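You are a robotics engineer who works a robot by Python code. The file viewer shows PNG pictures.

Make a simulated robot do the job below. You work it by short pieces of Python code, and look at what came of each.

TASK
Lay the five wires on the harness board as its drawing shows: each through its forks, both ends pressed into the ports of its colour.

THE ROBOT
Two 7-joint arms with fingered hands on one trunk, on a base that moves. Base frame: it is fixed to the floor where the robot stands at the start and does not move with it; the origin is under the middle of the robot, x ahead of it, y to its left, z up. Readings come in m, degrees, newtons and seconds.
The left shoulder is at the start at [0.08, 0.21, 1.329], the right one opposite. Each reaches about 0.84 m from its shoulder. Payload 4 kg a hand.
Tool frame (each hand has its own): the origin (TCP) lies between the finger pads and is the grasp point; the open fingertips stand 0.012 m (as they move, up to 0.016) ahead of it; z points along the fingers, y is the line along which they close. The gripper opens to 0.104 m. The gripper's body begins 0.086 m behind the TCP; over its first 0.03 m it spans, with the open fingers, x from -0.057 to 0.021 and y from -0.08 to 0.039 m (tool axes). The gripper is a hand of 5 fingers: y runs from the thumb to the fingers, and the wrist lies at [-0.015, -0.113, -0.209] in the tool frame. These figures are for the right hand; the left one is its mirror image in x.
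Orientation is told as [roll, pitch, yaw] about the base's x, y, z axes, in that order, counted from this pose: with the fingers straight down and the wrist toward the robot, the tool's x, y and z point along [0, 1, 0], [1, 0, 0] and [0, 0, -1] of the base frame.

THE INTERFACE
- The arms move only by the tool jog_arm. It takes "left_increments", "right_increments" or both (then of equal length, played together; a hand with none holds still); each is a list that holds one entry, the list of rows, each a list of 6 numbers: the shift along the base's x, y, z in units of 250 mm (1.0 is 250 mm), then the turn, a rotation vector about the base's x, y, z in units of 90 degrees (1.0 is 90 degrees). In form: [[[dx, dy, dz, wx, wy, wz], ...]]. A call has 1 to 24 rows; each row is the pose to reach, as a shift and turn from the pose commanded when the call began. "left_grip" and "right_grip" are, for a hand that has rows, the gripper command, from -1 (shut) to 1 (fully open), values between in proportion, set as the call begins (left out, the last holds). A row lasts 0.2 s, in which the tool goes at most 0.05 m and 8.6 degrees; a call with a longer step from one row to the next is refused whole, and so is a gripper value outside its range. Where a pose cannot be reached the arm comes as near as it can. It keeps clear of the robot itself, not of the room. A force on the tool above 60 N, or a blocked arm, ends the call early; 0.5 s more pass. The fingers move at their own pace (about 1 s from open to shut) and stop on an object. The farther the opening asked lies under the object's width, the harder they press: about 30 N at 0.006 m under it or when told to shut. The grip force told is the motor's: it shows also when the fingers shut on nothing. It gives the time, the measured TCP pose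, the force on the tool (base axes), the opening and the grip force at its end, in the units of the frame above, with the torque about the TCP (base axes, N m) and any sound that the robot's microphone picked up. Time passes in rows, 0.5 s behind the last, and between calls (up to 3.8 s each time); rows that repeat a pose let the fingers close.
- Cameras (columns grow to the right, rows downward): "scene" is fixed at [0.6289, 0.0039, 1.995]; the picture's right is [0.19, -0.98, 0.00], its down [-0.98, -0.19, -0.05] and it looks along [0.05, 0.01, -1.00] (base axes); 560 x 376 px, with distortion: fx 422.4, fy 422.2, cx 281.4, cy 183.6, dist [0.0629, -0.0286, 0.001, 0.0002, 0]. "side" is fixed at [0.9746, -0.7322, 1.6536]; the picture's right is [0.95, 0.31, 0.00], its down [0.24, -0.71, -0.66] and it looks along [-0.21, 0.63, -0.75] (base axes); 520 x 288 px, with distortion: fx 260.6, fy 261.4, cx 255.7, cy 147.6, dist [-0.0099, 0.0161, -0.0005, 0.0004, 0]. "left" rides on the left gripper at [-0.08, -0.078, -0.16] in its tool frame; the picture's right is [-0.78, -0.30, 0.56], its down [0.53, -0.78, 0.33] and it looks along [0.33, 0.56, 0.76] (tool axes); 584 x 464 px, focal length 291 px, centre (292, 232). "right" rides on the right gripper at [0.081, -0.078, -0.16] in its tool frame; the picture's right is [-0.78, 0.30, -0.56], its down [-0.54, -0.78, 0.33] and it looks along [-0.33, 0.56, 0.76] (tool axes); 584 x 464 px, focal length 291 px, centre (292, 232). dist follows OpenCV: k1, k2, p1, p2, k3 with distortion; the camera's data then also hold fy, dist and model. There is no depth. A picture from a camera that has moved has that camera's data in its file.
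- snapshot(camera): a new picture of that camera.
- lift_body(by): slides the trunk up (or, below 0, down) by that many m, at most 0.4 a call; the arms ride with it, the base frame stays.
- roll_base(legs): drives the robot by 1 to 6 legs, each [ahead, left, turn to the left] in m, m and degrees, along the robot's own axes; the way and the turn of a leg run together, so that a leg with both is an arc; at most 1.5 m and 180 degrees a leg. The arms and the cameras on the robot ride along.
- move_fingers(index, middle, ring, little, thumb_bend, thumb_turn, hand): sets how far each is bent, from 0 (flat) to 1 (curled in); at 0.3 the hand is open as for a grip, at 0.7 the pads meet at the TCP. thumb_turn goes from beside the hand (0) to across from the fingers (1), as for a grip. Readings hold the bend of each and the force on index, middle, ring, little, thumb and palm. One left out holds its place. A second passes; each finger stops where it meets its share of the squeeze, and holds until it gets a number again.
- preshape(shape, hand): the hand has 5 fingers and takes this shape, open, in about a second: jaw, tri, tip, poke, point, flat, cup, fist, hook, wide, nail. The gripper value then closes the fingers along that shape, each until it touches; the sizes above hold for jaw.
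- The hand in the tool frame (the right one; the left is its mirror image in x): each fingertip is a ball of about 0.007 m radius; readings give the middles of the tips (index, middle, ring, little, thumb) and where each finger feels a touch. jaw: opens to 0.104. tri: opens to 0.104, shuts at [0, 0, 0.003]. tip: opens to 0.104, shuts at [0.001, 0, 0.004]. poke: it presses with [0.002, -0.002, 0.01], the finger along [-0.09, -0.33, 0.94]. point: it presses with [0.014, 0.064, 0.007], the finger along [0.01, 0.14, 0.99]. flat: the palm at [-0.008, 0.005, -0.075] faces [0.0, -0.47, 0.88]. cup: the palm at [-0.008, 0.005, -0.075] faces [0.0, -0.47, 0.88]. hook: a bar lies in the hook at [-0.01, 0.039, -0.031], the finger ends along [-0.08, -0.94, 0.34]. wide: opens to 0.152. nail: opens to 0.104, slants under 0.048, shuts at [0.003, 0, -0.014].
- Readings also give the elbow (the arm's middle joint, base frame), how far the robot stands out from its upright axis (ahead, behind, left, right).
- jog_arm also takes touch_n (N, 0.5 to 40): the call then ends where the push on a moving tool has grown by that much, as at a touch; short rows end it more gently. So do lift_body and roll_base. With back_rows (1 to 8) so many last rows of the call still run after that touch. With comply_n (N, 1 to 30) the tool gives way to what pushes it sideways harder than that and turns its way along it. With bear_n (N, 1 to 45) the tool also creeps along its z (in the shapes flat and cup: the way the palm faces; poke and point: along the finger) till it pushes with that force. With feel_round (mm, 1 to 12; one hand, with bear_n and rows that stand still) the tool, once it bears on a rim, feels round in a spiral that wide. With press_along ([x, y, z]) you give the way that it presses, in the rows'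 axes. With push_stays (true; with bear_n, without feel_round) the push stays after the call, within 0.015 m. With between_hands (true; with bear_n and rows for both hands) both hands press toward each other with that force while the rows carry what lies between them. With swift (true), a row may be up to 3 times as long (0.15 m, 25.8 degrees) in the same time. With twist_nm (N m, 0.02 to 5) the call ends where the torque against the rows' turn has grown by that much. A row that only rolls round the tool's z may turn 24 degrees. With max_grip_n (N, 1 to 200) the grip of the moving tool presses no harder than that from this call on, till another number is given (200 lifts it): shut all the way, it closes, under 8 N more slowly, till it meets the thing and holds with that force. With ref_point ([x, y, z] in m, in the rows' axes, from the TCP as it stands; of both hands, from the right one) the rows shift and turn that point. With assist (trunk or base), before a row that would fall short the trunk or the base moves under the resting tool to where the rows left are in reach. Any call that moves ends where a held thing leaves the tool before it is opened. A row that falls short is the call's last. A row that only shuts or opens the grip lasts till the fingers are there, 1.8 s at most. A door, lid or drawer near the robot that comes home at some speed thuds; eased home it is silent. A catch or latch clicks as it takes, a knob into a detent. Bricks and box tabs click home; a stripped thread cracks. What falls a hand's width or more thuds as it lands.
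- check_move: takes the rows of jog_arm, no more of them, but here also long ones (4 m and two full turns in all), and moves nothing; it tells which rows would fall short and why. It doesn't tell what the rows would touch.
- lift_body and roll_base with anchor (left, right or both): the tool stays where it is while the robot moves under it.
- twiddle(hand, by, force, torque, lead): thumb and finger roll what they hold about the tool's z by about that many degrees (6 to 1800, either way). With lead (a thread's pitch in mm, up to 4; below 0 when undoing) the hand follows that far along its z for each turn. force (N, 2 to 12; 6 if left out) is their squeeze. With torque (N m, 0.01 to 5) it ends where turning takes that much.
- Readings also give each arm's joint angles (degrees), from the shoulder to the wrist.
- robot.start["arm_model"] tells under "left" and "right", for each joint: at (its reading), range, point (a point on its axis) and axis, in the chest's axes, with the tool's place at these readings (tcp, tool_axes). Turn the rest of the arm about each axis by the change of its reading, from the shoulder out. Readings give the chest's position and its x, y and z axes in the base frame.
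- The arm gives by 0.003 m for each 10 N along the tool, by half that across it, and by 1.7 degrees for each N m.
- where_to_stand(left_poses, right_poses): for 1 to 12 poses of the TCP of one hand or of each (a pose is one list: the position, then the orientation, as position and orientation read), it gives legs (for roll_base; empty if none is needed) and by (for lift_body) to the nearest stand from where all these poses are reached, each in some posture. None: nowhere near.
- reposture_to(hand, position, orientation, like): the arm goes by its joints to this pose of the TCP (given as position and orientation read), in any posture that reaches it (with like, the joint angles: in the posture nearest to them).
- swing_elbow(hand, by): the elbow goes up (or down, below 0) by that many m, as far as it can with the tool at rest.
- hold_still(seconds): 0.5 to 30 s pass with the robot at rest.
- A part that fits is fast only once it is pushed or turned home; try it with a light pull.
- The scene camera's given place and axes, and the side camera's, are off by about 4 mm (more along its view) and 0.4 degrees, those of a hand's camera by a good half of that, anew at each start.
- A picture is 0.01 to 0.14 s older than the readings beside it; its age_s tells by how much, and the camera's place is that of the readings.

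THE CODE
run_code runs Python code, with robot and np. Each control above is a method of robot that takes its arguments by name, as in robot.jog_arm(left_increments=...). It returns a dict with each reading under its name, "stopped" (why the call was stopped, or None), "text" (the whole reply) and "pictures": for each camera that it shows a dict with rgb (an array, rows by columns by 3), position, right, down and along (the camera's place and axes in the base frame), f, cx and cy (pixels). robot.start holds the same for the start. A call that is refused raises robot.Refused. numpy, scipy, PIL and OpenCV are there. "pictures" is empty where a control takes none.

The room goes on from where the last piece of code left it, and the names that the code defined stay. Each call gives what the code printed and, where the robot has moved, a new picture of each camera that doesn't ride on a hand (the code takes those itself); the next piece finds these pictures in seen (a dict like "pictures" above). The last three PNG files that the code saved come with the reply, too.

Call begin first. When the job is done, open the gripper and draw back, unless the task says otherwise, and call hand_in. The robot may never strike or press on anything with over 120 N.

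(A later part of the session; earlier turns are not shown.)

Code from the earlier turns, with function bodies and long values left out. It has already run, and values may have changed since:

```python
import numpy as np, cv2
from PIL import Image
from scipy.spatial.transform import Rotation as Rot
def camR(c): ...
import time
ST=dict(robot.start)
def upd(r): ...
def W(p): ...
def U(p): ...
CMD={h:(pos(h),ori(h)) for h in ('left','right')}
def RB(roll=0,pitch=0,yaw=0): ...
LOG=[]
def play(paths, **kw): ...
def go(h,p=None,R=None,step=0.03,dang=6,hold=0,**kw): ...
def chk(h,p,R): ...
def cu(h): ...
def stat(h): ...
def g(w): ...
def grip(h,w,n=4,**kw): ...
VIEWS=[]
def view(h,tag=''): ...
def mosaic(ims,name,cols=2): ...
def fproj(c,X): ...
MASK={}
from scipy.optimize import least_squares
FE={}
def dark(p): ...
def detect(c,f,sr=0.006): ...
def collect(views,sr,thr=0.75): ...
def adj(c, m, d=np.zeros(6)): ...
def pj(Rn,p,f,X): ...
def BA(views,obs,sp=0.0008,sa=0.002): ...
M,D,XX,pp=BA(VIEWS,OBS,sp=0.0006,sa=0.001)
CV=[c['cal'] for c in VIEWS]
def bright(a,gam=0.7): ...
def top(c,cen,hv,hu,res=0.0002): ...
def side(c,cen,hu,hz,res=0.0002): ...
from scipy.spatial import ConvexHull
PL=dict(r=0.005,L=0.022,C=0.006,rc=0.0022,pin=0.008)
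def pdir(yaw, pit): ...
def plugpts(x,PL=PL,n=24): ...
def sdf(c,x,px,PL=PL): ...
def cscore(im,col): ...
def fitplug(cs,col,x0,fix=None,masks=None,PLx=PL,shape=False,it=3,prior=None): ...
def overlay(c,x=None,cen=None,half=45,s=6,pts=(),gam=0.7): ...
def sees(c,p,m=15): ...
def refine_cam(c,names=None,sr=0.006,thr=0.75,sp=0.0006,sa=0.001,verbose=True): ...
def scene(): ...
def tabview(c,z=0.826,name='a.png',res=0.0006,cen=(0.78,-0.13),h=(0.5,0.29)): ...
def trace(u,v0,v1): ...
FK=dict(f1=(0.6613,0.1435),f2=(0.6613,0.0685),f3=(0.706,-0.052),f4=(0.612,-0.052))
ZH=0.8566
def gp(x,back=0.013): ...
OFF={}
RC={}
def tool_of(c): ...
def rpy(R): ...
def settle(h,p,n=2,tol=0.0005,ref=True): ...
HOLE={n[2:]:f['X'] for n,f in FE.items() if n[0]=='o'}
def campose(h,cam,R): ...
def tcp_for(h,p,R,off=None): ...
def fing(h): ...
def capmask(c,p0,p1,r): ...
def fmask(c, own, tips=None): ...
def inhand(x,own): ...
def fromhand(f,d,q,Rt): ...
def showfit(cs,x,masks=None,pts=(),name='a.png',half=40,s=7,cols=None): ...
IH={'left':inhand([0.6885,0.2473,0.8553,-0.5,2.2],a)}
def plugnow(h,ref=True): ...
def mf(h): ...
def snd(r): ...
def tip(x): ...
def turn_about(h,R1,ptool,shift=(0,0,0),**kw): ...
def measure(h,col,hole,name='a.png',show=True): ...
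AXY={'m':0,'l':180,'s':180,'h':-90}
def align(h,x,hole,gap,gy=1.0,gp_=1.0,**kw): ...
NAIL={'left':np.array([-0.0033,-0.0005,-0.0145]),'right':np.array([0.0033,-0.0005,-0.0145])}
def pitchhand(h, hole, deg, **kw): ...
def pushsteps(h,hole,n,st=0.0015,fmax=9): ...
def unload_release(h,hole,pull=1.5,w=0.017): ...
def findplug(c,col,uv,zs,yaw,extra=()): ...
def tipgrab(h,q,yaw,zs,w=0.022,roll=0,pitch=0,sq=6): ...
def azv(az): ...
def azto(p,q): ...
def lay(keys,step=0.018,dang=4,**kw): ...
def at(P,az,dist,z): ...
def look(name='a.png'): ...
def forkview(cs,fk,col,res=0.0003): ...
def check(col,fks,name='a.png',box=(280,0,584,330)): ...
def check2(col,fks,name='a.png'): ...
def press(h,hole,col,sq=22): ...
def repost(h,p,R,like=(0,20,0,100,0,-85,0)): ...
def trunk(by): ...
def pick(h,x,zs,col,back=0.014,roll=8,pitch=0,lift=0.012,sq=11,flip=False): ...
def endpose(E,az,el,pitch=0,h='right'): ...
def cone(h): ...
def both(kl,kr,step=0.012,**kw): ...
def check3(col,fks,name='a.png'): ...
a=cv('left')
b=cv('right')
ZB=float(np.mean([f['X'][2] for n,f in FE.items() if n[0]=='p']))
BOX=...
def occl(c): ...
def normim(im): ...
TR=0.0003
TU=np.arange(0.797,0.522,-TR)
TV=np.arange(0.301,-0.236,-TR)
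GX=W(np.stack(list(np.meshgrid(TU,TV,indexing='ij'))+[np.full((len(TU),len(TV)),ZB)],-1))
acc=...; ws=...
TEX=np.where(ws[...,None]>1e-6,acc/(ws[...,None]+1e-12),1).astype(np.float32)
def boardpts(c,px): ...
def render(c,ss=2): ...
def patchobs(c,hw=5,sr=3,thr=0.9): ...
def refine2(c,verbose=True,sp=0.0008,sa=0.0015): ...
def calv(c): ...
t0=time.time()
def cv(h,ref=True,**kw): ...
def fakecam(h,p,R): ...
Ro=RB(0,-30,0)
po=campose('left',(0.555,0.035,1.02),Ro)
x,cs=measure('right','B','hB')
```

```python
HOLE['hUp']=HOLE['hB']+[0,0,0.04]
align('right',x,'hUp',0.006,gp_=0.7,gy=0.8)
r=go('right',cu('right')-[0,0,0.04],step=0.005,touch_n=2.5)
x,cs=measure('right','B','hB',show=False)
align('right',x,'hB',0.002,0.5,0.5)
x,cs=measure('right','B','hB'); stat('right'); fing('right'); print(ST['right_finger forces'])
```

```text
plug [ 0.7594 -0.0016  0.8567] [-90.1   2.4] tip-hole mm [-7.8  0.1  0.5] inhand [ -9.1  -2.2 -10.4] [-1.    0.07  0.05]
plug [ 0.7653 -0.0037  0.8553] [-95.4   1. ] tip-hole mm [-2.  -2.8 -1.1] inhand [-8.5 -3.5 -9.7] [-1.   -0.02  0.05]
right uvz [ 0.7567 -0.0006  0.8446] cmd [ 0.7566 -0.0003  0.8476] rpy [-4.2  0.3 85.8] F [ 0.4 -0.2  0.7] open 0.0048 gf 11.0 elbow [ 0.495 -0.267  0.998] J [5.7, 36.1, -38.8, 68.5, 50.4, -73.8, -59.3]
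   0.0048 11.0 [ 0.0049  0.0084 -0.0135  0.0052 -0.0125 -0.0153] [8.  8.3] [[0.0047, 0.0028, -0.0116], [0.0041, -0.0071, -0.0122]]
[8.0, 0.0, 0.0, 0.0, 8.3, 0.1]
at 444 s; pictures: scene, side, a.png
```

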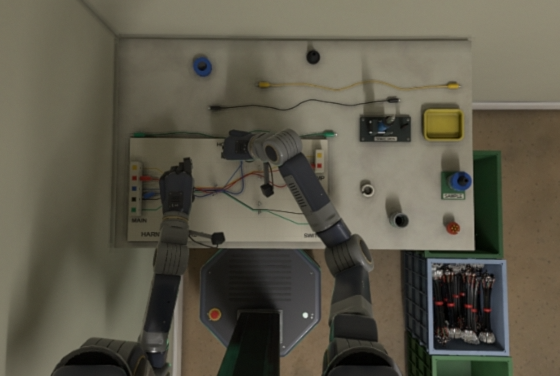

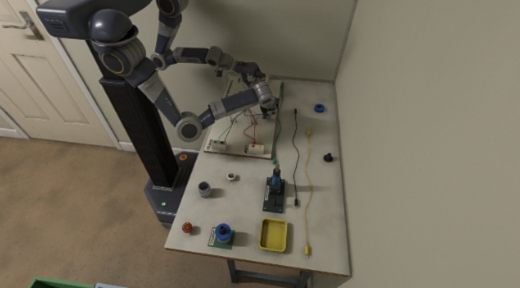

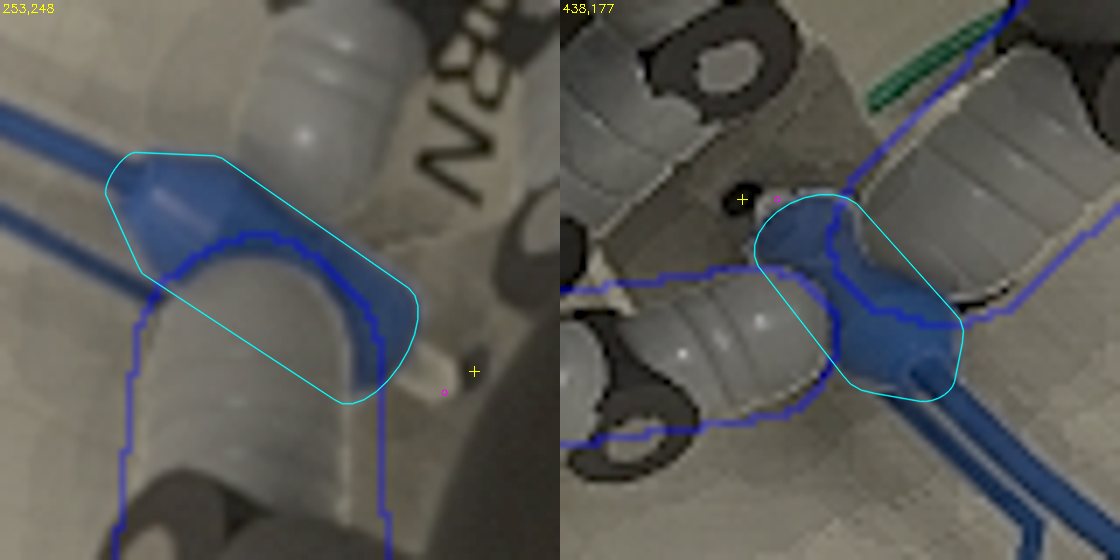

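```python
def start_pin(h,hole,col,x=None,tries=5):
    d=pdir(AXY[hole[0]],0)
    for k in range(tries):
        if x is None: x,cs=measure(h,col,hole,show=False)
        e=tip(x)-HOLE[hole]; lat=e-(e@d)*d; dy=(x[3]-AXY[hole[0]]+180)%360-180
        if np.abs(lat).max()<0.0009 and -e@d<0.004 and abs(dy)<5 and abs(x[4])<6: break
        align(h,x,hole,0.0015,0.5,0.4); x=None
    else: print('not aligned'); return False
    r=pushsteps(h,hole,6,st=0.002,fmax=3.0)
    x,cs=measure(h,col,hole,'b.png'); dep=(x[:3]-HOLE[hole])@d; print('face gap',dep)
    return dep>-0.0083
def seat(h,hole,col,sq=25):
    r=grip(h,0,n=3,max_grip_n=sq); fing(h)
    d=pdir(AXY[hole[0]],0)
    for i in range(8):
        r=pushsteps(h,hole,1,st=0.003,fmax=15)
        if snd(r) or r['stopped'] or -U(ST[h+'_mean force'])@d>15: break
        if i==1:
            x,cs=measure(h,col,hole,show=False)
            if (x[:3]-HOLE[hole])@d<-0.0068: print('no progress'); break
    fing(h); x,cs=measure(h,col,hole); return bool(snd(r))
ok=start_pin('right','hB','B',x); print(ok)
```

```text
plug [ 0.7665 -0.0019  0.857 ] [-93.8   2.7] tip-hole mm [-0.8 -0.8  0.8] inhand [ -8.5  -4.3 -10.9] [-1.   -0.05  0.02]
cmd [0.7588 0.0017 0.8487] face-hole mm [-8.9 -0.4  1. ] F [-1.4 -1.4 -0.5] [8.6, 0.1, 0.0, 0.0, 9.8, 0.0] []
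cmd [0.7608 0.0017 0.8487] face-hole mm [-7.8 -0.4  1.3] F [-2.8 -1.3  0.1] [8.8, 0.0, 0.0, 0.1, 9.7, 0.1] []
cmd [0.7628 0.0017 0.8487] face-hole mm [-6.2  0.1  0.9] F [-4.8 -1.4 -0.2] [8.7, 0.0, 0.0, 0.0, 9.9, 0.0] []
plug [ 0.7695 -0.0017  0.8567] [-94.7   1. ] tip-hole mm [ 2.2 -0.7  0.3] inhand [ -7.9  -4.4 -10.2] [-1.   -0.07  0.05]
face gap -0.006771768988813931
True
at 447 s; pictures: scene, side, b.png
```

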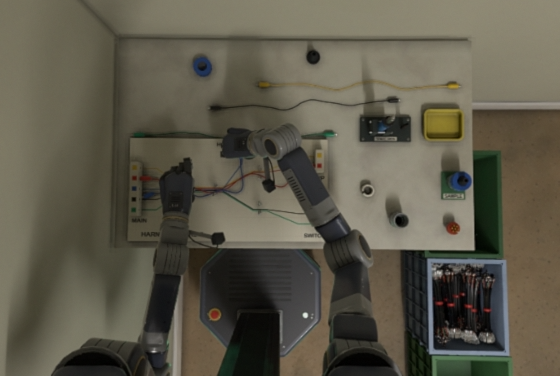

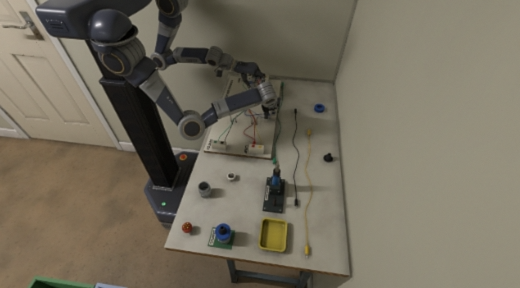

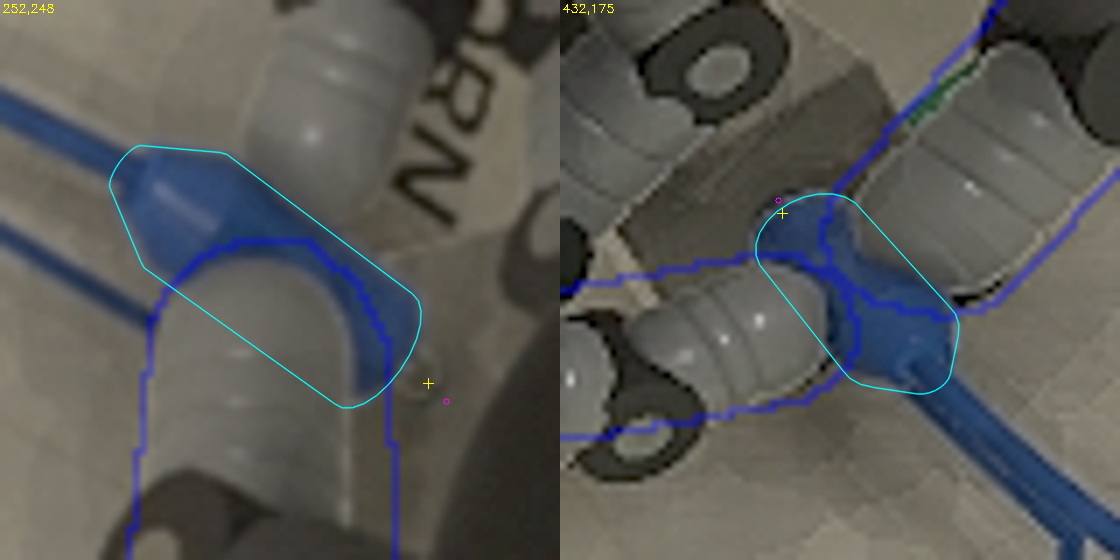

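```python
go('right',cu('right')+[0,-0.0009,-0.0002],hold=1)
ok=seat('right','hB','B'); print(ok)
```

```text
0.0033 24.7 [ 0.0039  0.008  -0.0146  0.0055 -0.0125 -0.0145] [22.7 21.6] [[0.0025, 0.0027, -0.0097], [0.0034, -0.0076, -0.0091]]
cmd [0.7658 0.0008 0.8485] face-hole mm [-5.6  1.1 -0.2] F [-7.7  0.9 -1.2] [23.0, 0.0, 0.0, 0.0, 21.8, 0.0] []
cmd [0.7688 0.0008 0.8485] face-hole mm [-3.9  0.4  0.1] F [-11.1   1.1  -0.5] [23.7, 0.0, 0.0, 0.1, 22.2, 0.1] []
plug [ 0.7716 -0.0012  0.8562] [-97.    2.6] tip-hole mm [ 4.3 -0.6  0.1] inhand [-7.2 -4.2 -9.8] [-0.99 -0.11  0.02]
cmd [0.7718 0.0008 0.8485] face-hole mm [-3.5  0.5 -0.8] F [-14.5   0.8  -1.2] [23.5, 0.0, 0.1, 0.1, 23.6, 0.0] []
cmd [0.7748 0.0008 0.8485] face-hole mm [-2.1  0.9 -1.2] F [-17.7  -1.3  -0.2] [22.9, 0.0, 0.1, 0.0, 25.7, 0.1] []
   0.0032 24.9 [ 0.0039  0.0075 -0.0139  0.0074 -0.012  -0.014 ] [22.9 25.7] [[0.0039, 0.0033, -0.0097], [0.0045, -0.0069, -0.0095]]
plug [ 0.7723 -0.0014  0.8563] [-96.9   2.3] tip-hole mm [ 5.  -0.7  0.1] inhand [ -5.5  -4.7 -10.7] [-0.99 -0.11  0.02]
False
at 451 s; pictures: scene, side, a.png
```

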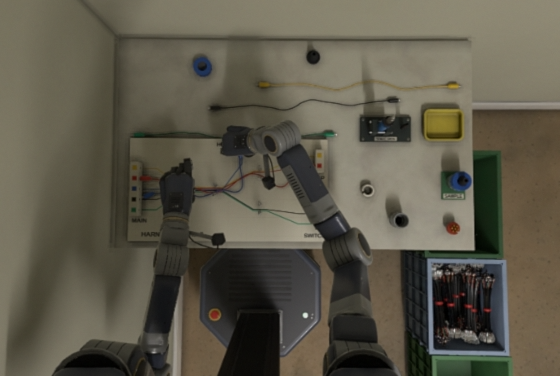

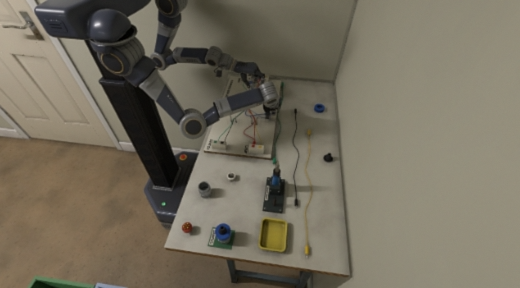

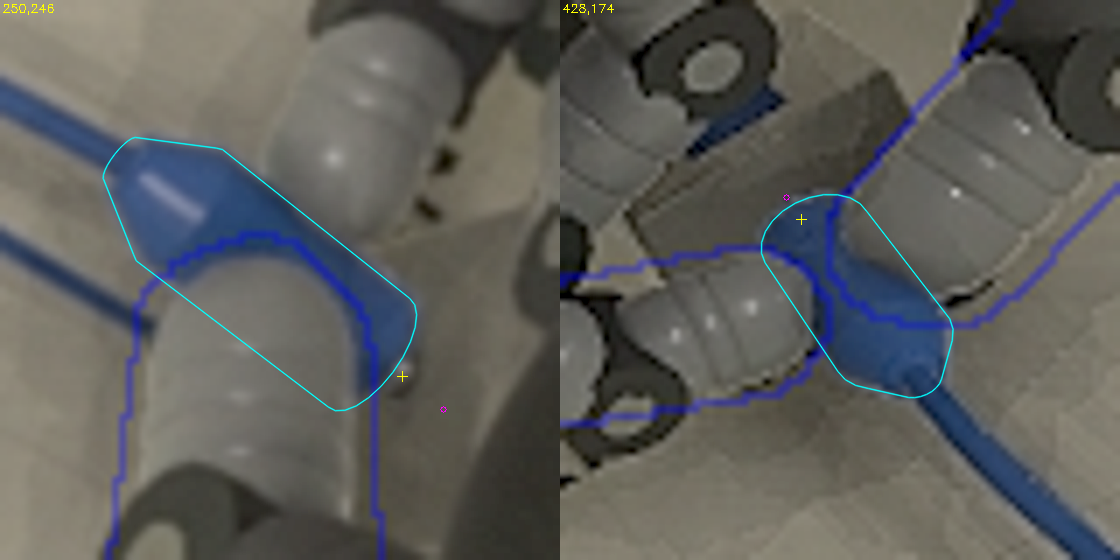

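```python
def square(h,hole,x,gain=1.0):
    yw=AXY[hole[0]]; d0=pdir(x[3],x[4]); d1=pdir(yw,0); dR=Rot.from_rotvec(W(np.cross(d0,d1))*gain).as_matrix()
    f,d=IH[h]; return turn_about(h,dR@CMD[h][1],f+0.005*d,dang=2)
go('right',cu('right')-[0.008,0,0],step=0.003,hold=3); print(mf('right'))
x,cs=measure('right','B','hB',show=False)
square('right','hB',x); go('right',hold=3); print(mf('right'))
x,cs=measure('right','B','hB'); fing('right'); stat('right')
```

```text
[-3.1  0.2 -2. ]
plug [ 0.7723 -0.0019  0.8567] [-94.8   2. ] tip-hole mm [ 5.1 -0.9  0.4] inhand [ -6.5  -4.  -10.4] [-1.   -0.07  0.03]
[-4.6 -1.9 -1.5]
plug [ 0.7722 -0.0024  0.8567] [-90.8   0.8] tip-hole mm [ 5.  -0.8  0.3] inhand [ -6.4  -4.2 -10.8] [-1.   -0.08  0.01]
   0.0022 24.6 [ 0.0043  0.0086 -0.013   0.0042 -0.0126 -0.0139] [22.  24.2] [[0.0013, 0.0028, -0.009], [0.0034, -0.0074, -0.0088]]
right uvz [ 0.7658 -0.0007  0.8462] cmd [ 0.7661 -0.0001  0.8489] rpy [-1.4  0.3 93.6] F [-4.9 -1.6 -1.9] open 0.0022 gf 24.6 elbow [ 0.524 -0.26   1.016] J [2.8, 42.3, -37.5, 58.7, 57.2, -77.7, -68.0]
at 455 s; pictures: scene, side, a.png
```

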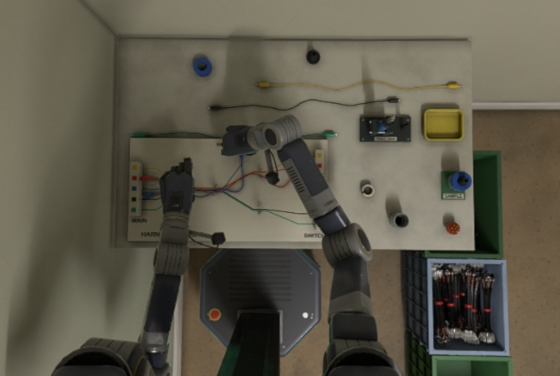

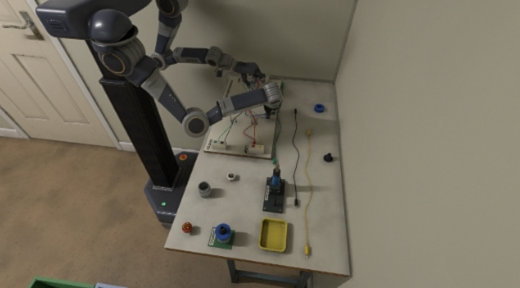

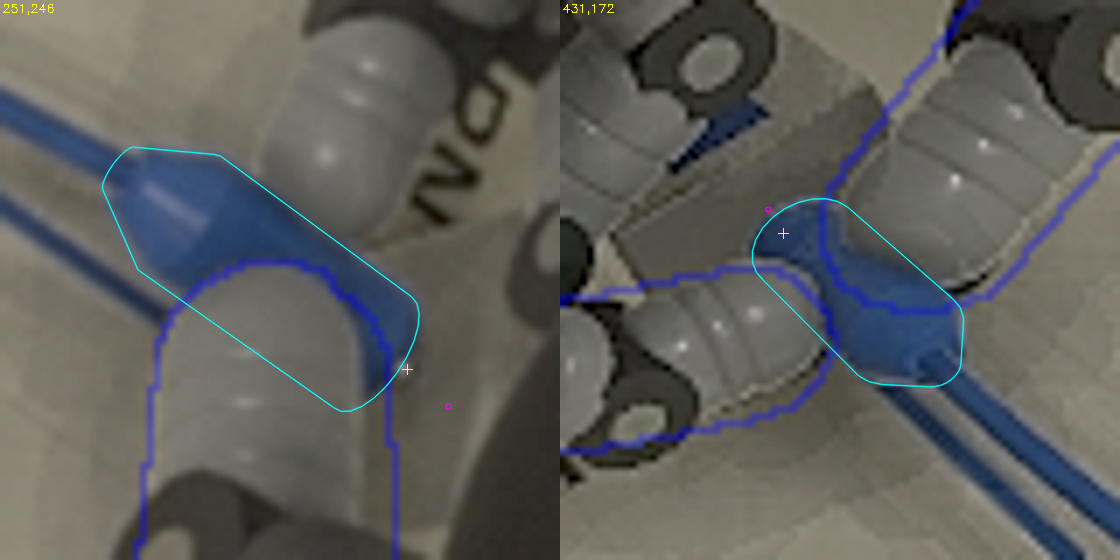

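```python
go('right',cu('right')+[0,-0.0005,-0.0003],hold=1)
r=pushsteps('right','hB',5,st=0.0025,fmax=16); fing('right')
x,cs=measure('right','B','hB')
```

```text
cmd [ 0.7686 -0.0006  0.8486] face-hole mm [-3.8 -1.9 -0.4] F [-9.4 -1.5 -0.2] [22.7, 0.0, 0.0, 0.0, 25.4, 0.0] []
cmd [ 0.7711 -0.0006  0.8486] face-hole mm [-2.2 -2.   0.1] F [-11.   -1.7  -0.6] [23.0, 0.1, 0.0, 0.0, 25.7, 0.0] []
cmd [ 0.7736 -0.0006  0.8486] face-hole mm [-0.4 -1.2 -1.4] F [-12.1  -2.2   0.7] [22.8, 0.0, 0.1, 0.1, 25.6, 0.0] ['heard: snap']
   0.0015 24.8 [ 0.0043  0.0086 -0.013   0.0027 -0.0118 -0.014 ] [22.8 25.6] [[0.0007, 0.0031, -0.0089], [0.0006, -0.0071, -0.0085]]
plug [ 0.7757 -0.0027  0.8566] [-89.4   7.2] tip-hole mm [ 8.4 -0.9  1.1] inhand [ -6.3  -3.9 -12. ] [-0.99 -0.06 -0.11]
at 457 s; pictures: scene, side, a.png
```

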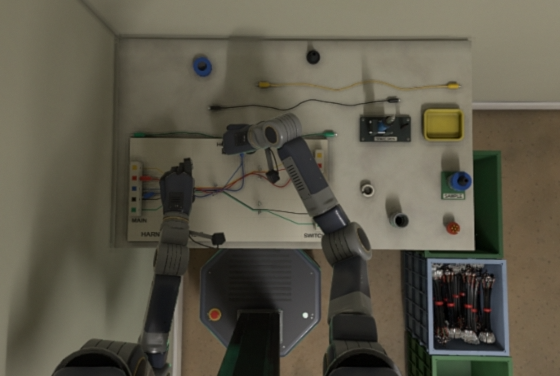

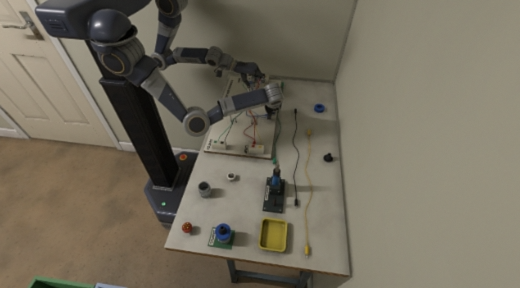

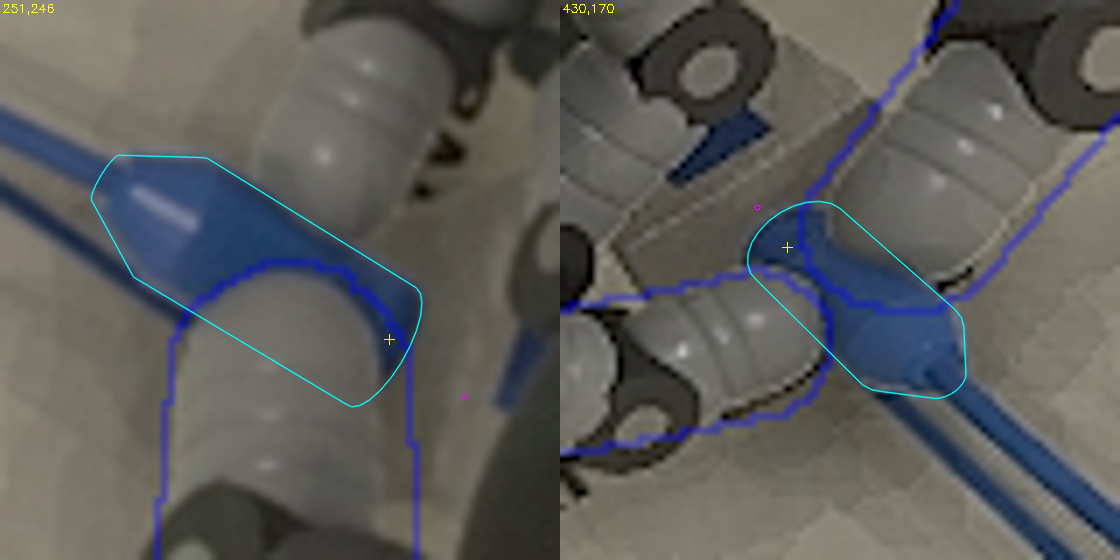

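```python
unload_release('right','hB')
go('right',cu('right')+[0,0,0.05],step=0.015,hold=1)
b=cv('left'); x=fitplug([b],'B',list(HOLE['hB'])+[-90,0],fix={2:(ZH,0.0001),4:(0,0.3)}); print(x[:3]-HOLE['hB'],x[3])
o=[overlay(b,x,half=50,s=5)]
go('left',(0.625,0.205,0.915),RB(4,-5,15),step=0.015,hold=1)
def obs_main(u):
    Ro=RB(0,-33,80); po=campose('right',(u,0.02,1.01),Ro); t=chk('right',po,Ro).split('\n')[0]; print(po,t)
    go('right',po,Ro,step=0.015,hold=2); stat('right')
obs_main(0.655)
a=cv('left'); b=cv('right')
x=findplug(a,'B',fproj(a,W([0.62,0.242,ZB+0.0057])),ZB,15,[b])
o+=[overlay(a,x,half=50,s=5),overlay(b,x,half=50,s=5)]; mosaic(o,'a.png',3); mosaic([bright(a['rgb']),bright(b['rgb'])],'b.png')
```

```text
back [-0.7 -1.1 -0.4] [-6.2 -0.2  0.6]
 back [-2.1 -2.   0.4] [ 1.5 -0.8 -0.6]
 back [-2.4 -2.   0.5] [ 2.9 -2.3 -0.9]
   0.0177 0.1 [ 0.0036  0.0163 -0.0125  0.0017 -0.0161 -0.0153] [0.  0.1] [[0.0014, 0.0027, -0.0081], [0.0, -0.0068, -0.0096]]
[ 0.6 -0.6 -0.1] []
refine2 left 94 4 med px 0.05 shift mm [ 0.2  1.3 -0. ] deg [-0.03  0.01  0.01]
[-0.0021 -0.0002  0.    ] -88.94639769362229
[0.761  0.1564 0.9184] every row is in reach
right uvz [0.7626 0.1571 0.9178] cmd [0.761  0.1564 0.9184] rpy [  0.4 -32.8  79.6] F [ 0.  -0.5  0.6] open 0.0176 gf 0.1 elbow [ 0.491 -0.219  0.997] J [-10.8, 35.3, -25.6, 61.1, 75.3, -51.8, -67.9]
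refine2 left 177 1 med px 0.05 shift mm [ 0.9  0.1 -1.2] deg [-0.05 -0.04 -0.03]
refine2 right 69 9 med px 0.04 shift mm [ 0.6 -0.3  0.6] deg [ 0.04 -0.05 -0.06]
B [ 0.6416  0.2588  0.8424 19.0044 -0.016 ]
at 471 s; pictures: scene, side, a.png, b.png
```

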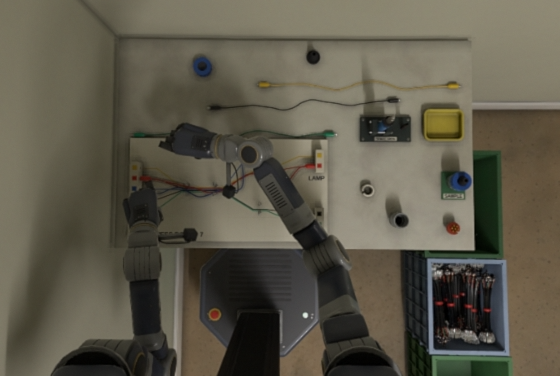

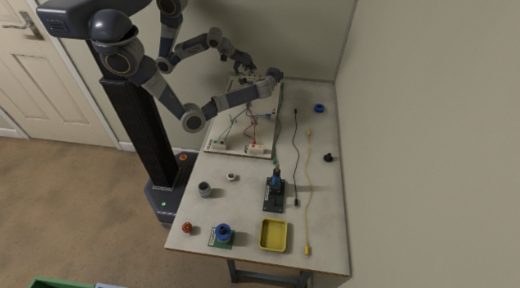

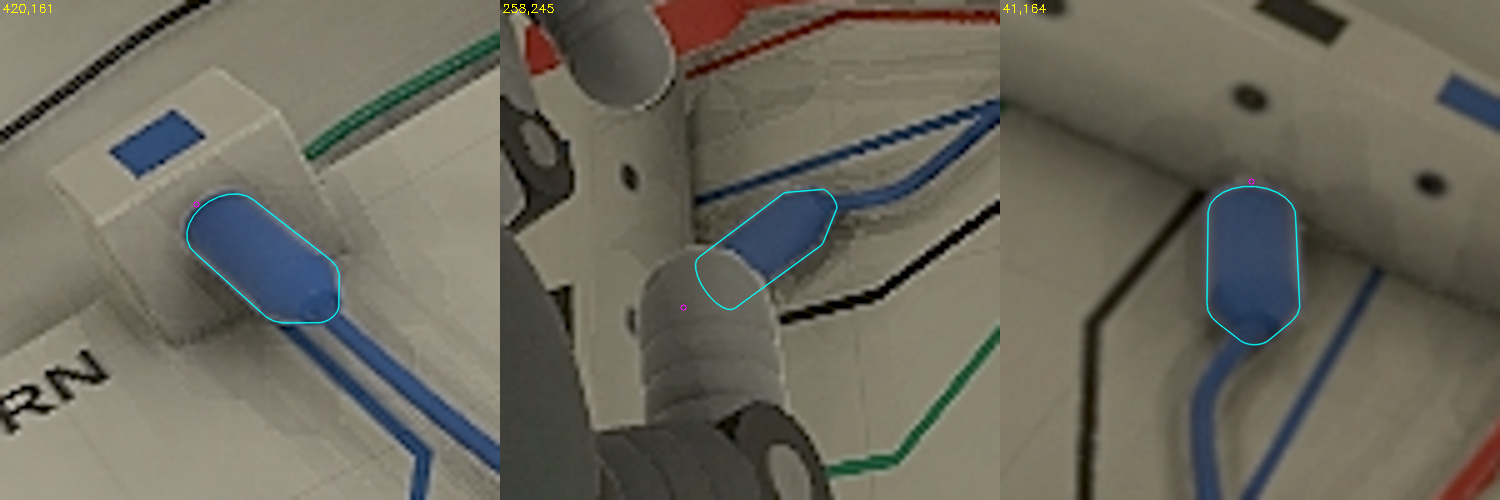

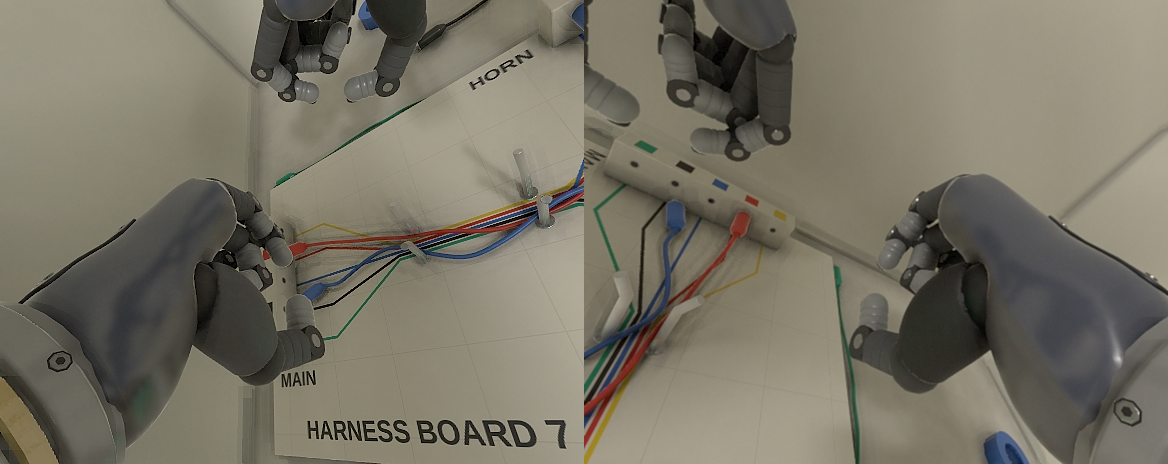

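```python
r=upd(robot.preshape(shape='tip',hand='left')); r=grip('left',0.020,n=5)
a=tipgrab('left',gp(x,0.015),12,ZB,roll=10,pitch=-6); stat('left')
go('left',cu('left')+[0,0,0.002]); r=go('left',cu('left')+[-0.034,-0.018,0],step=0.005); fing('left')
go('left',cu('left')-[0,0,0.001]); r=grip('left',0.020,n=4)
go('left',cu('left')+[0,-0.01,0.05],step=0.008)
r=upd(robot.preshape(shape='nail',hand='left')); r=grip('left',0.021,n=5)
a=cv('left'); b=cv('right')
x=findplug(a,'B',fproj(a,W([0.608,0.241,ZB+0.0057])),ZB,15,[b])
mosaic([overlay(a,x,half=70,s=4),overlay(b,x,half=70,s=4)],'a.png')
```

```text
settle left err mm [-2.1 -0.3  1.4] [10.2 -6.  12. ]
 settle left err mm [0.2 1.  0.6] [10.3 -6.1 11.9]
 settle left err mm [0.3 0.4 0.2] [10.2 -6.  12. ]
STOPPED: stopped in row 15 (left hand): the force on the tool changed by as much as was asked; the commanded pose now lies on the row's line, as far along as the tool got
tips over surface [0.6465 0.2443 0.0092]
   0.0094 6.4 [-0.0012  0.0081  0.0025  0.0004 -0.0113  0.0021] [4.  3.9] [[-0.0019, 0.004, 0.0048], [0.0001, -0.0062, 0.0046]]
left uvz [0.6454 0.2452 0.8504] cmd [0.6456 0.2447 0.8508] rpy [10.1 -6.1 12. ] F [-0.6  0.   0.5] open 0.0094 gf 6.4 elbow [0.224 0.18  0.966] J [0.4, -17.3, 3.1, 118.2, -15.5, -59.7, 8.9]
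   0.0094 6.4 [-0.0012  0.0081  0.0025  0.0004 -0.0113  0.0021] [3.7 3.7] [[-0.0016, 0.004, 0.0044], [-0.0016, -0.0056, 0.0052]]
refine2 left 153 1 med px 0.05 shift mm [-0.   0.5 -0.4] deg [ 0.01 -0.04 -0.1 ]
refine2 right 58 9 med px 0.03 shift mm [ 0.4 -0.2  0.2] deg [-0.01 -0.01 -0.  ]
B [ 0.609   0.2416  0.8423 13.3827  0.0117]
at 495 s; pictures: scene, side, a.png
```

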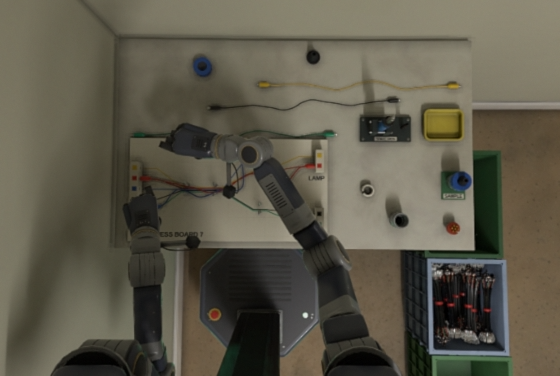

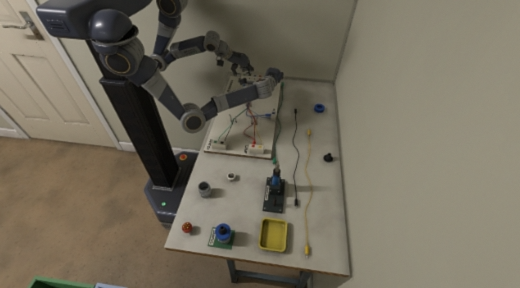

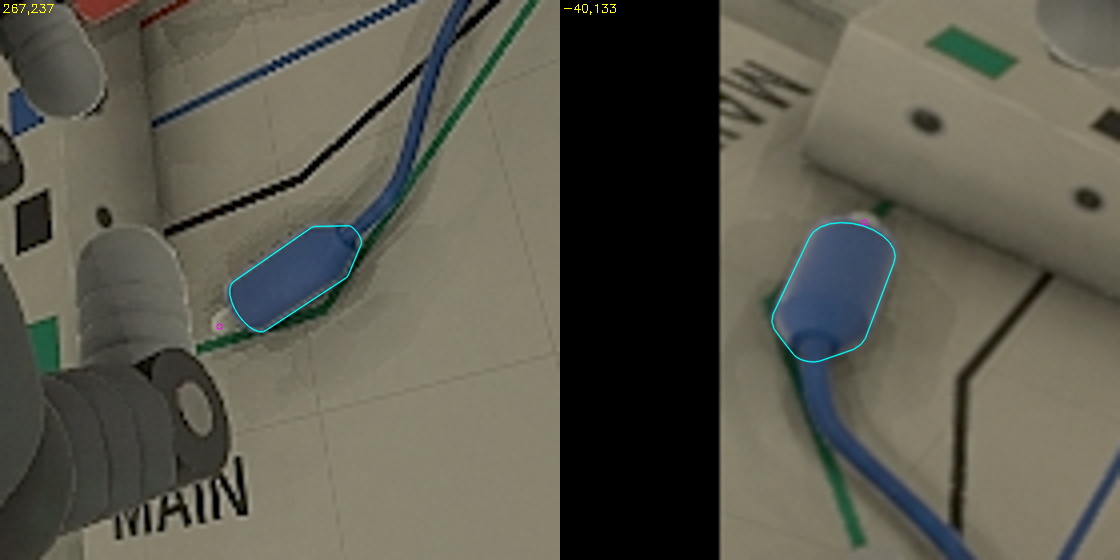

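```python
o=pick('left',x,ZB,'B',back=0.015,roll=4,sq=8)
def plugpose(h,hole,gap,roll,pitch,dz=0):
    yw=AXY[hole[0]]; R=RB(roll,pitch,yw if h=='left' else (yw%360)-180); f,d=IH[h]
    return HOLE[hole]+[0,0,dz]-(gap+PL['pin'])*pdir(yw,0)-U(R@f),R
p,R=plugpose('left','mB',0.014,4,-18,0.004); r=go('left',p,R,step=0.005,dang=3,touch_n=3)
x,cs=measure('left','B','mB',show=False)
align('left',x,'mB',0.003,gp_=0.7)
ok=start_pin('left','mB','B'); print(ok); fing('left'); stat('left')
```

```text
settle left err mm [-1.4  0.6  1.5] [ 4.  -0.1 13.3]
 settle left err mm [-0.2 -0.1 -0.1] [ 3.9 -0.2 13.2]
STOPPED: stopped in row 6 (left hand): the force on the tool changed by as much as was asked; the commanded pose now lies on the row's line, as far along as the tool got
 plug [ 0.6086  0.2418  0.8424 14.738   0.01  ] offset mm [ 0.5 -0.   0. ]
STOPPED: stopped in row 3 (left hand): the force on the tool changed by as much as was asked; the commanded pose now lies on the row's line, as far along as the tool got
 tips over surface [0.6118 0.2274 0.0141]
   0.0041 4.3 [-0.004   0.007  -0.0141 -0.0035 -0.0133 -0.0148] [5.2 4.6] [[-0.0017, 0.0009, -0.0078], [0.0015, -0.0068, -0.0076]]
STOPPED: stopped in row 3 (left hand): the held thing left the tool; the commanded pose is now the measured one
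   0.0 4.3 [-0.0037  0.0044 -0.0131 -0.0038 -0.007  -0.0142] [0. 0.] [[-0.0017, 0.0009, -0.0078], [0.0015, -0.0068, -0.0076]]
   0.0 8.1 [-0.0035  0.0029 -0.0143 -0.0017 -0.0076 -0.0146] [0. 0.] [[-0.0017, 0.0009, -0.0078], [0.0015, -0.0068, -0.0076]]
left uvz [0.6102 0.2318 0.8423] cmd [0.6104 0.2313 0.8428] rpy [ 4.1  0.1 13.1] F [-0.5  0.4  0.9] open 0.0 gf 8.1 elbow [0.206 0.173 0.975] J [3.0, -20.9, 4.3, 121.5, -6.5, -64.2, 6.3]
plug [0.6631 0.2353 0.8482] [-102.9  -15. ] tip-hole mm [ 10.3 -33.9 -10.7] inhand [ 2.  -4.8 -3.2] [-0.26  0.81  0.52]
Traceback (most recent call last):
  File "code32", line 6, in measure
    x=fitplug(cs,col,xx,masks=ms); IH[h]=inhand(x,a)
  File "code15", line 43, in fitplug
    s=least_squares(lambda z:res(y0+z*sc),np.zeros(len(y0)),loss='soft_l1',f_scale=0.3,diff_step=None); y=y0+s.x*sc
  File "code15", line 43, in <lambda>
    s=least_squares(lambda z:res(y0+z*sc),np.zeros(len(y0)),loss='soft_l1',f_scale=0.3,diff_step=None); y=y0+s.x*sc
                             ~~~^^^^^^^^^
  File "code15", line 40, in res
    return np.concatenate(o)
           ~~~~~~~~~~~~~~^^^
ValueError: need at least one array to concatenate
at 513 s; pictures: scene, side
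```

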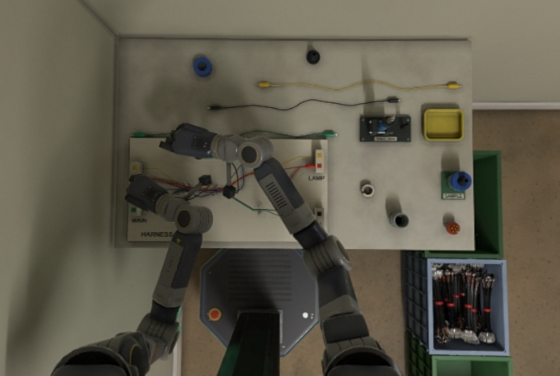

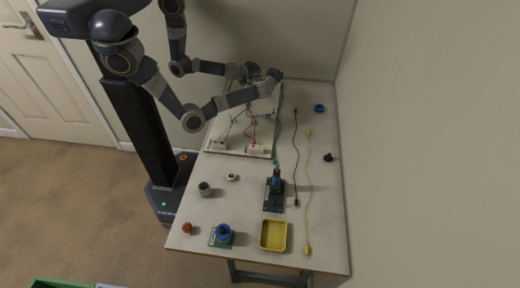

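```python
stat('left'); print(ST['left_finger forces'],ST.get('left_touch'),ST['left_mean force'])
for l in LOG[-6:]: print(l[0],U(l[1]),np.round(U(l[2])*1000,1),np.round(U(l[3]),1))
a=cv('left'); b=cv('right'); mosaic([bright(a['rgb']),bright(b['rgb'])],'b.png'); mosaic(o,'a.png')
```

```text
left uvz [0.6574 0.2639 0.8566] cmd [0.658  0.2618 0.8591] rpy [ 20.5 -20.6  48.8] F [ 0.1 -0.2  0.4] open 0.0 gf 8.1 elbow [0.305 0.184 0.95 ] J [14.7, -2.4, -33.3, 98.9, -61.9, -89.7, 60.0]
[0.1, 0.0, 0.0, 0.0, 0.1, 0.0] [[-0.0017, 0.0009, -0.0078], None, None, None, [0.0015, -0.0068, -0.0076]] [-0.08, 0.04, -0.3]
left [0.612  0.2313 0.8574] [ 2.4 -1.1 -2.2] [ 0.5 -0.6 -0.4]
left [0.612  0.2313 0.8434] [ 1.1 -0.8 -0.5] [-0.5 -0.4  0.4]
left [0.6106 0.2319 0.845 ] [ 0.8 -0.4 -0.9] [-0.2 -0.8  0. ]
left [0.6104 0.2313 0.8428] [-0.2  0.5 -0.5] [-0.5  0.4  0.9]
left [0.6672 0.2334 0.8486] [ 0.8 -0.2 -2.2] [-0.1  0.  -0.2]
left [0.658  0.2618 0.8591] [-0.7  2.2 -2.5] [ 0.1 -0.2  0.4]
refine2 left 42 3 med px 0.02 shift mm [ 1.6  1.  -0. ] deg [ 0.02 -0.07  0.  ]
refine2 right 35 3 med px 0.03 shift mm [ 0.4 -0.1  0.2] deg [ 0.   -0.01 -0.  ]
at 513 s; pictures: b.png, a.png
```

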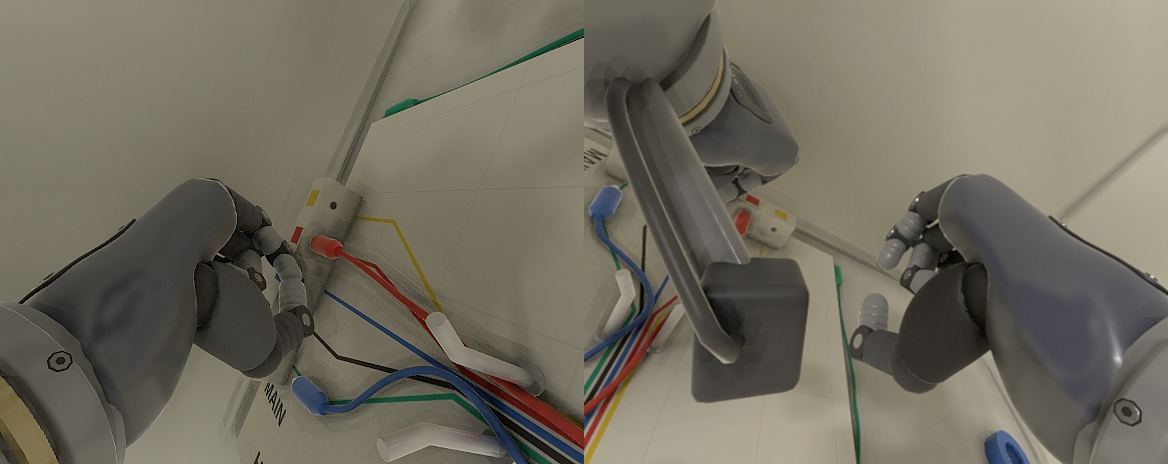

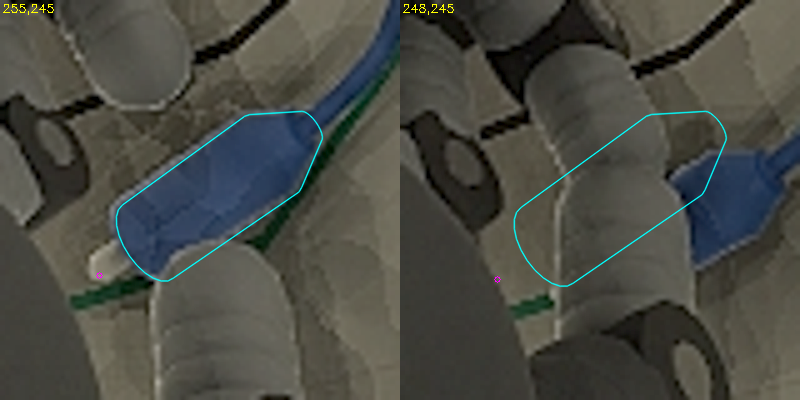

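```python
class Abort(Exception): pass
_align=align; _measure=measure
def align(h,x,hole,gap,gy=1.0,gp_=1.0,**kw):
    dy=(x[3]-AXY[hole[0]]+180)%360-180
    if abs(dy)>16 or abs(x[4])>16 or ST[h+'_opening']<0.0012: raise Abort('implausible plug pose %s'%x)
    return _align(h,x,hole,gap,gy,gp_,**kw)
def pick(h,x,zs,col,back=0.015,roll=5,pitch=0,lift=0.012,sq=8,flip=False):
    s=1 if h=='left' else -1; yaw=(x[3]+180)%360-180 if (h=='left')!=flip else (x[3]%360)-180
    if flip: s=-s
    Rg=RB(s*roll,pitch,yaw); q=gp(x,back); q[2]=zs+0.021; t=tcp_for(h,q,Rg)
    go(h,t+[0,0,0.014],Rg,step=0.015); r=go(h,t,step=0.005,touch_n=4)
    if r['stopped']: raise Abort('touch on the way down')
    settle(h,t,n=1,tol=0.001)
    r=go(h,cu(h)-[0,0,0.010],step=0.002,touch_n=3)
    if r['stopped']: print(ST[h+'_finger forces'],ST.get(h+'_touch')); raise Abort('touch on the way down 2')
    for i in range(2):
        a=cv(h,verbose=False); x=fitplug([a],col,x,masks=[fmask(a,a)],fix={2:(zs+0.0057,0.0001),4:(0,0.3)})
        q,Rt=tool_of(a); e=gp(x,back)-(q+U(Rt@NAIL[h])); e[2]=0; print(' plug',x,'offset mm',np.round(e*1000,1))
        if np.abs(e).max()>0.006: showfit([a],x); raise Abort('plug not between the tips')
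        if np.abs(e).max()<0.0008: break
        go(h,cu(h)+e,hold=2)
    r=go(h,cu(h)-[0,0,0.010],step=0.001,touch_n=2)
    a=cv(h,verbose=False); q,Rt=tool_of(a); tp=q+U(Rt@NAIL[h])-[0,0,zs]; print(' tips over surface',tp)
    if tp[2]>0.0088: print(ST[h+'_finger forces'],ST.get(h+'_touch')); showfit([a],x); raise Abort('stopped high')
    r=play({h:[CMD[h]]*6},**{h+'_grip':-1},max_grip_n=5,bear_n=3); fing(h)
    r=go(h,cu(h)+[0,0,lift],step=0.006,hold=1); fing(h)
    if r['stopped'] or ST[h+'_opening']<0.004: raise Abort('not held')
    r=grip(h,0,n=3,max_grip_n=sq); fing(h); stat(h)
    d=pdir(x[3],0); IH[h]=(NAIL[h]+[0,-0.001,0.001]+Rg.T@W(back*d),Rg.T@W(d)); xx,c=plugnow(h)
    return [overlay(a,x,half=40,s=5),overlay(c,xx,half=40,s=5)]
go('left',cu('left')+[-0.005,-0.015,0.045],step=0.006,touch_n=3)
go('left',(0.612,0.215,0.91),RB(8,0,13),step=0.015,left_grip=g(0.02))
r=upd(robot.preshape(shape='tip',hand='left')); r=grip('left',0.020,n=5)
a=cv('left'); b=cv('right')
x=findplug(a,'B',fproj(a,W([0.608,0.241,ZB+0.0057])),ZB,15,[b])
a=tipgrab('left',gp(x,0.012),x[3],ZB,roll=8,pitch=0)
go('left',cu('left')+[0,0,0.002]); r=go('left',cu('left')+[-0.006,-0.022,0],RB(8,0,10),step=0.005); fing('left')
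go('left',cu('left')-[0,0,0.001]); r=grip('left',0.020,n=4)
go('left',cu('left')+[0,-0.01,0.05],step=0.008)
r=upd(robot.preshape(shape='nail',hand='left')); r=grip('left',0.021,n=5)
a=cv('left'); b=cv('right')
x=findplug(a,'B',fproj(a,W(x[:3]+[-0.006,-0.022,0])),ZB,12)
mosaic([overlay(a,x,half=58,s=4),bright(a['rgb'])],'a.png')
```

```text
refine2 left 129 1 med px 0.06 shift mm [ 0.3  1.4 -0.4] deg [-0.01 -0.09 -0.05]
refine2 right 59 9 med px 0.03 shift mm [ 0.5 -0.2  0.2] deg [-0.01 -0.01 -0.01]
B [ 0.6058  0.2409  0.8423 10.8788 -0.0209]
 settle left err mm [-1.7  0.9  2.4] [ 8.2 -0.  11.2]
 settle left err mm [ 0.4 -1.1 -0.3] [ 8.2 -0.1 11.2]
 settle left err mm [-0.2 -0.3 -0.3] [ 8.2 -0.1 11.2]
STOPPED: stopped in row 16 (left hand): the force on the tool changed by as much as was asked; the commanded pose now lies on the row's line, as far along as the tool got
tips over surface [0.6078 0.2305 0.0073]
   0.0056 6.1 [-0.0008  0.0098  0.0035 -0.0001 -0.011   0.0033] [6.2 5.6] [[0.0001, 0.0047, 0.0054], [-0.001, -0.0064, 0.0054]]
   0.0052 6.3 [-0.0006  0.0092  0.0038 -0.0002 -0.0101  0.0028] [4.5 4.3] [[-0.001, 0.0046, 0.0053], [-0.0008, -0.0057, 0.0045]]
refine2 left 146 0 med px 0.05 shift mm [0.9 0.4 0.3] deg [0.05 0.05 0.03]
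refine2 right 74 7 med px 0.03 shift mm [ 0.4 -0.1  0.2] deg [-0.01 -0.02 -0.01]
B [0.5948 0.2264 0.8424 6.9346 0.0021]
at 540 s; pictures: scene, side, a.png
```

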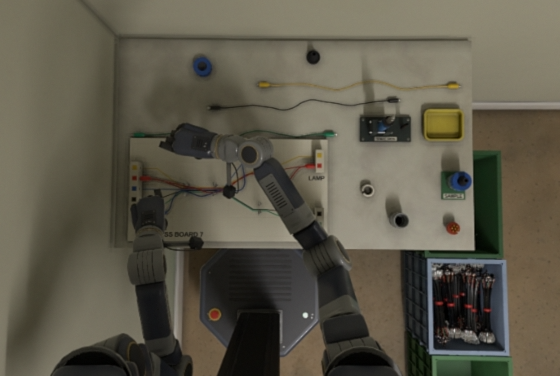

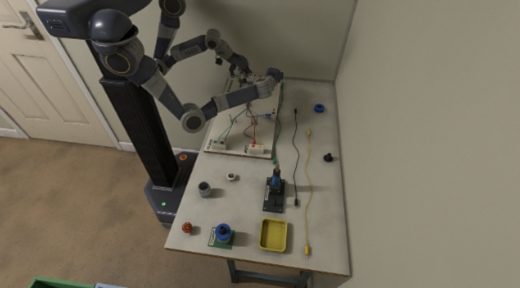

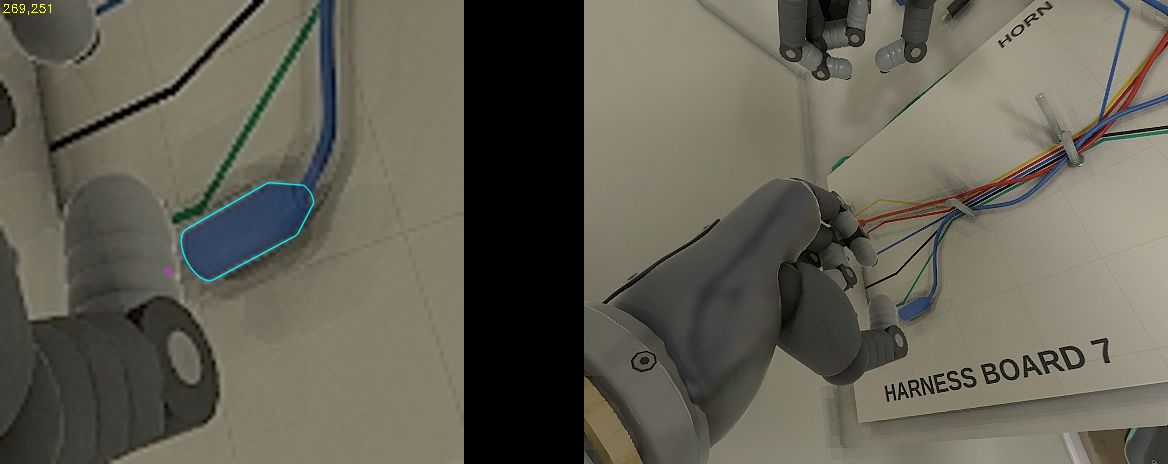

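```python
o=pick('left',x,ZB,'B'); mosaic(o,'a.png')
p,R=plugpose('left','mB',0.016,5,-18,0.004); r=go('left',p,R,step=0.005,dang=3,touch_n=3)
x,cs=measure('left','B','mB','b.png'); fing('left')
```

```text
settle left err mm [-0.2  1.8  1.5] [5.4 0.1 6.7]
 settle left err mm [-0.3  0.4 -0.1] [5.3 0.1 6.7]
 plug [0.5942 0.2263 0.8424 8.5221 0.0051] offset mm [ 0.1 -0.2  0. ]
STOPPED: stopped in row 10 (left hand): the force on the tool changed by as much as was asked; the commanded pose now lies on the row's line, as far along as the tool got
 tips over surface [0.5967 0.2119 0.0064]
   0.0069 5.4 [-0.0042  0.0088 -0.014  -0.0034 -0.013  -0.0152] [7.8 4.8] [[-0.0055, 0.0084, -0.0104], [-0.0033, -0.0075, -0.0157]]
   0.0068 4.9 [-0.0049  0.0096 -0.0128 -0.0034 -0.013  -0.0152] [4.1 4.1] [[-0.0047, 0.0055, -0.014], [-0.0032, -0.0071, -0.0152]]
   0.0055 8.1 [-0.0039  0.0092 -0.0135 -0.0034 -0.013  -0.0152] [7.2 7. ] [[-0.0029, 0.0042, -0.0132], [-0.0024, -0.0067, -0.0144]]
left uvz [0.5958 0.2166 0.8399] cmd [0.5951 0.2168 0.8408] rpy [5.3 0.1 6.8] F [-0.2 -0.2 -0.3] open 0.0055 gf 8.1 elbow [0.195 0.125 0.988] J [22.6, -25.7, -10.7, 123.5, -4.8, -60.8, -8.6]
plug [0.6662 0.2408 0.858 ] [-5.  -4.1] tip-hole mm [  5.6 -17.4   0.8] inhand [ 10.6  -1.  -10.8] [0.98 0.06 0.17]
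   0.0054 8.0 [-0.0039  0.0092 -0.0135 -0.0034 -0.013  -0.0152] [7.3 7.3] [[-0.0043, 0.004, -0.0132], [-0.0034, -0.0065, -0.0136]]
at 554 s; pictures: scene, side, a.png, b.png
```

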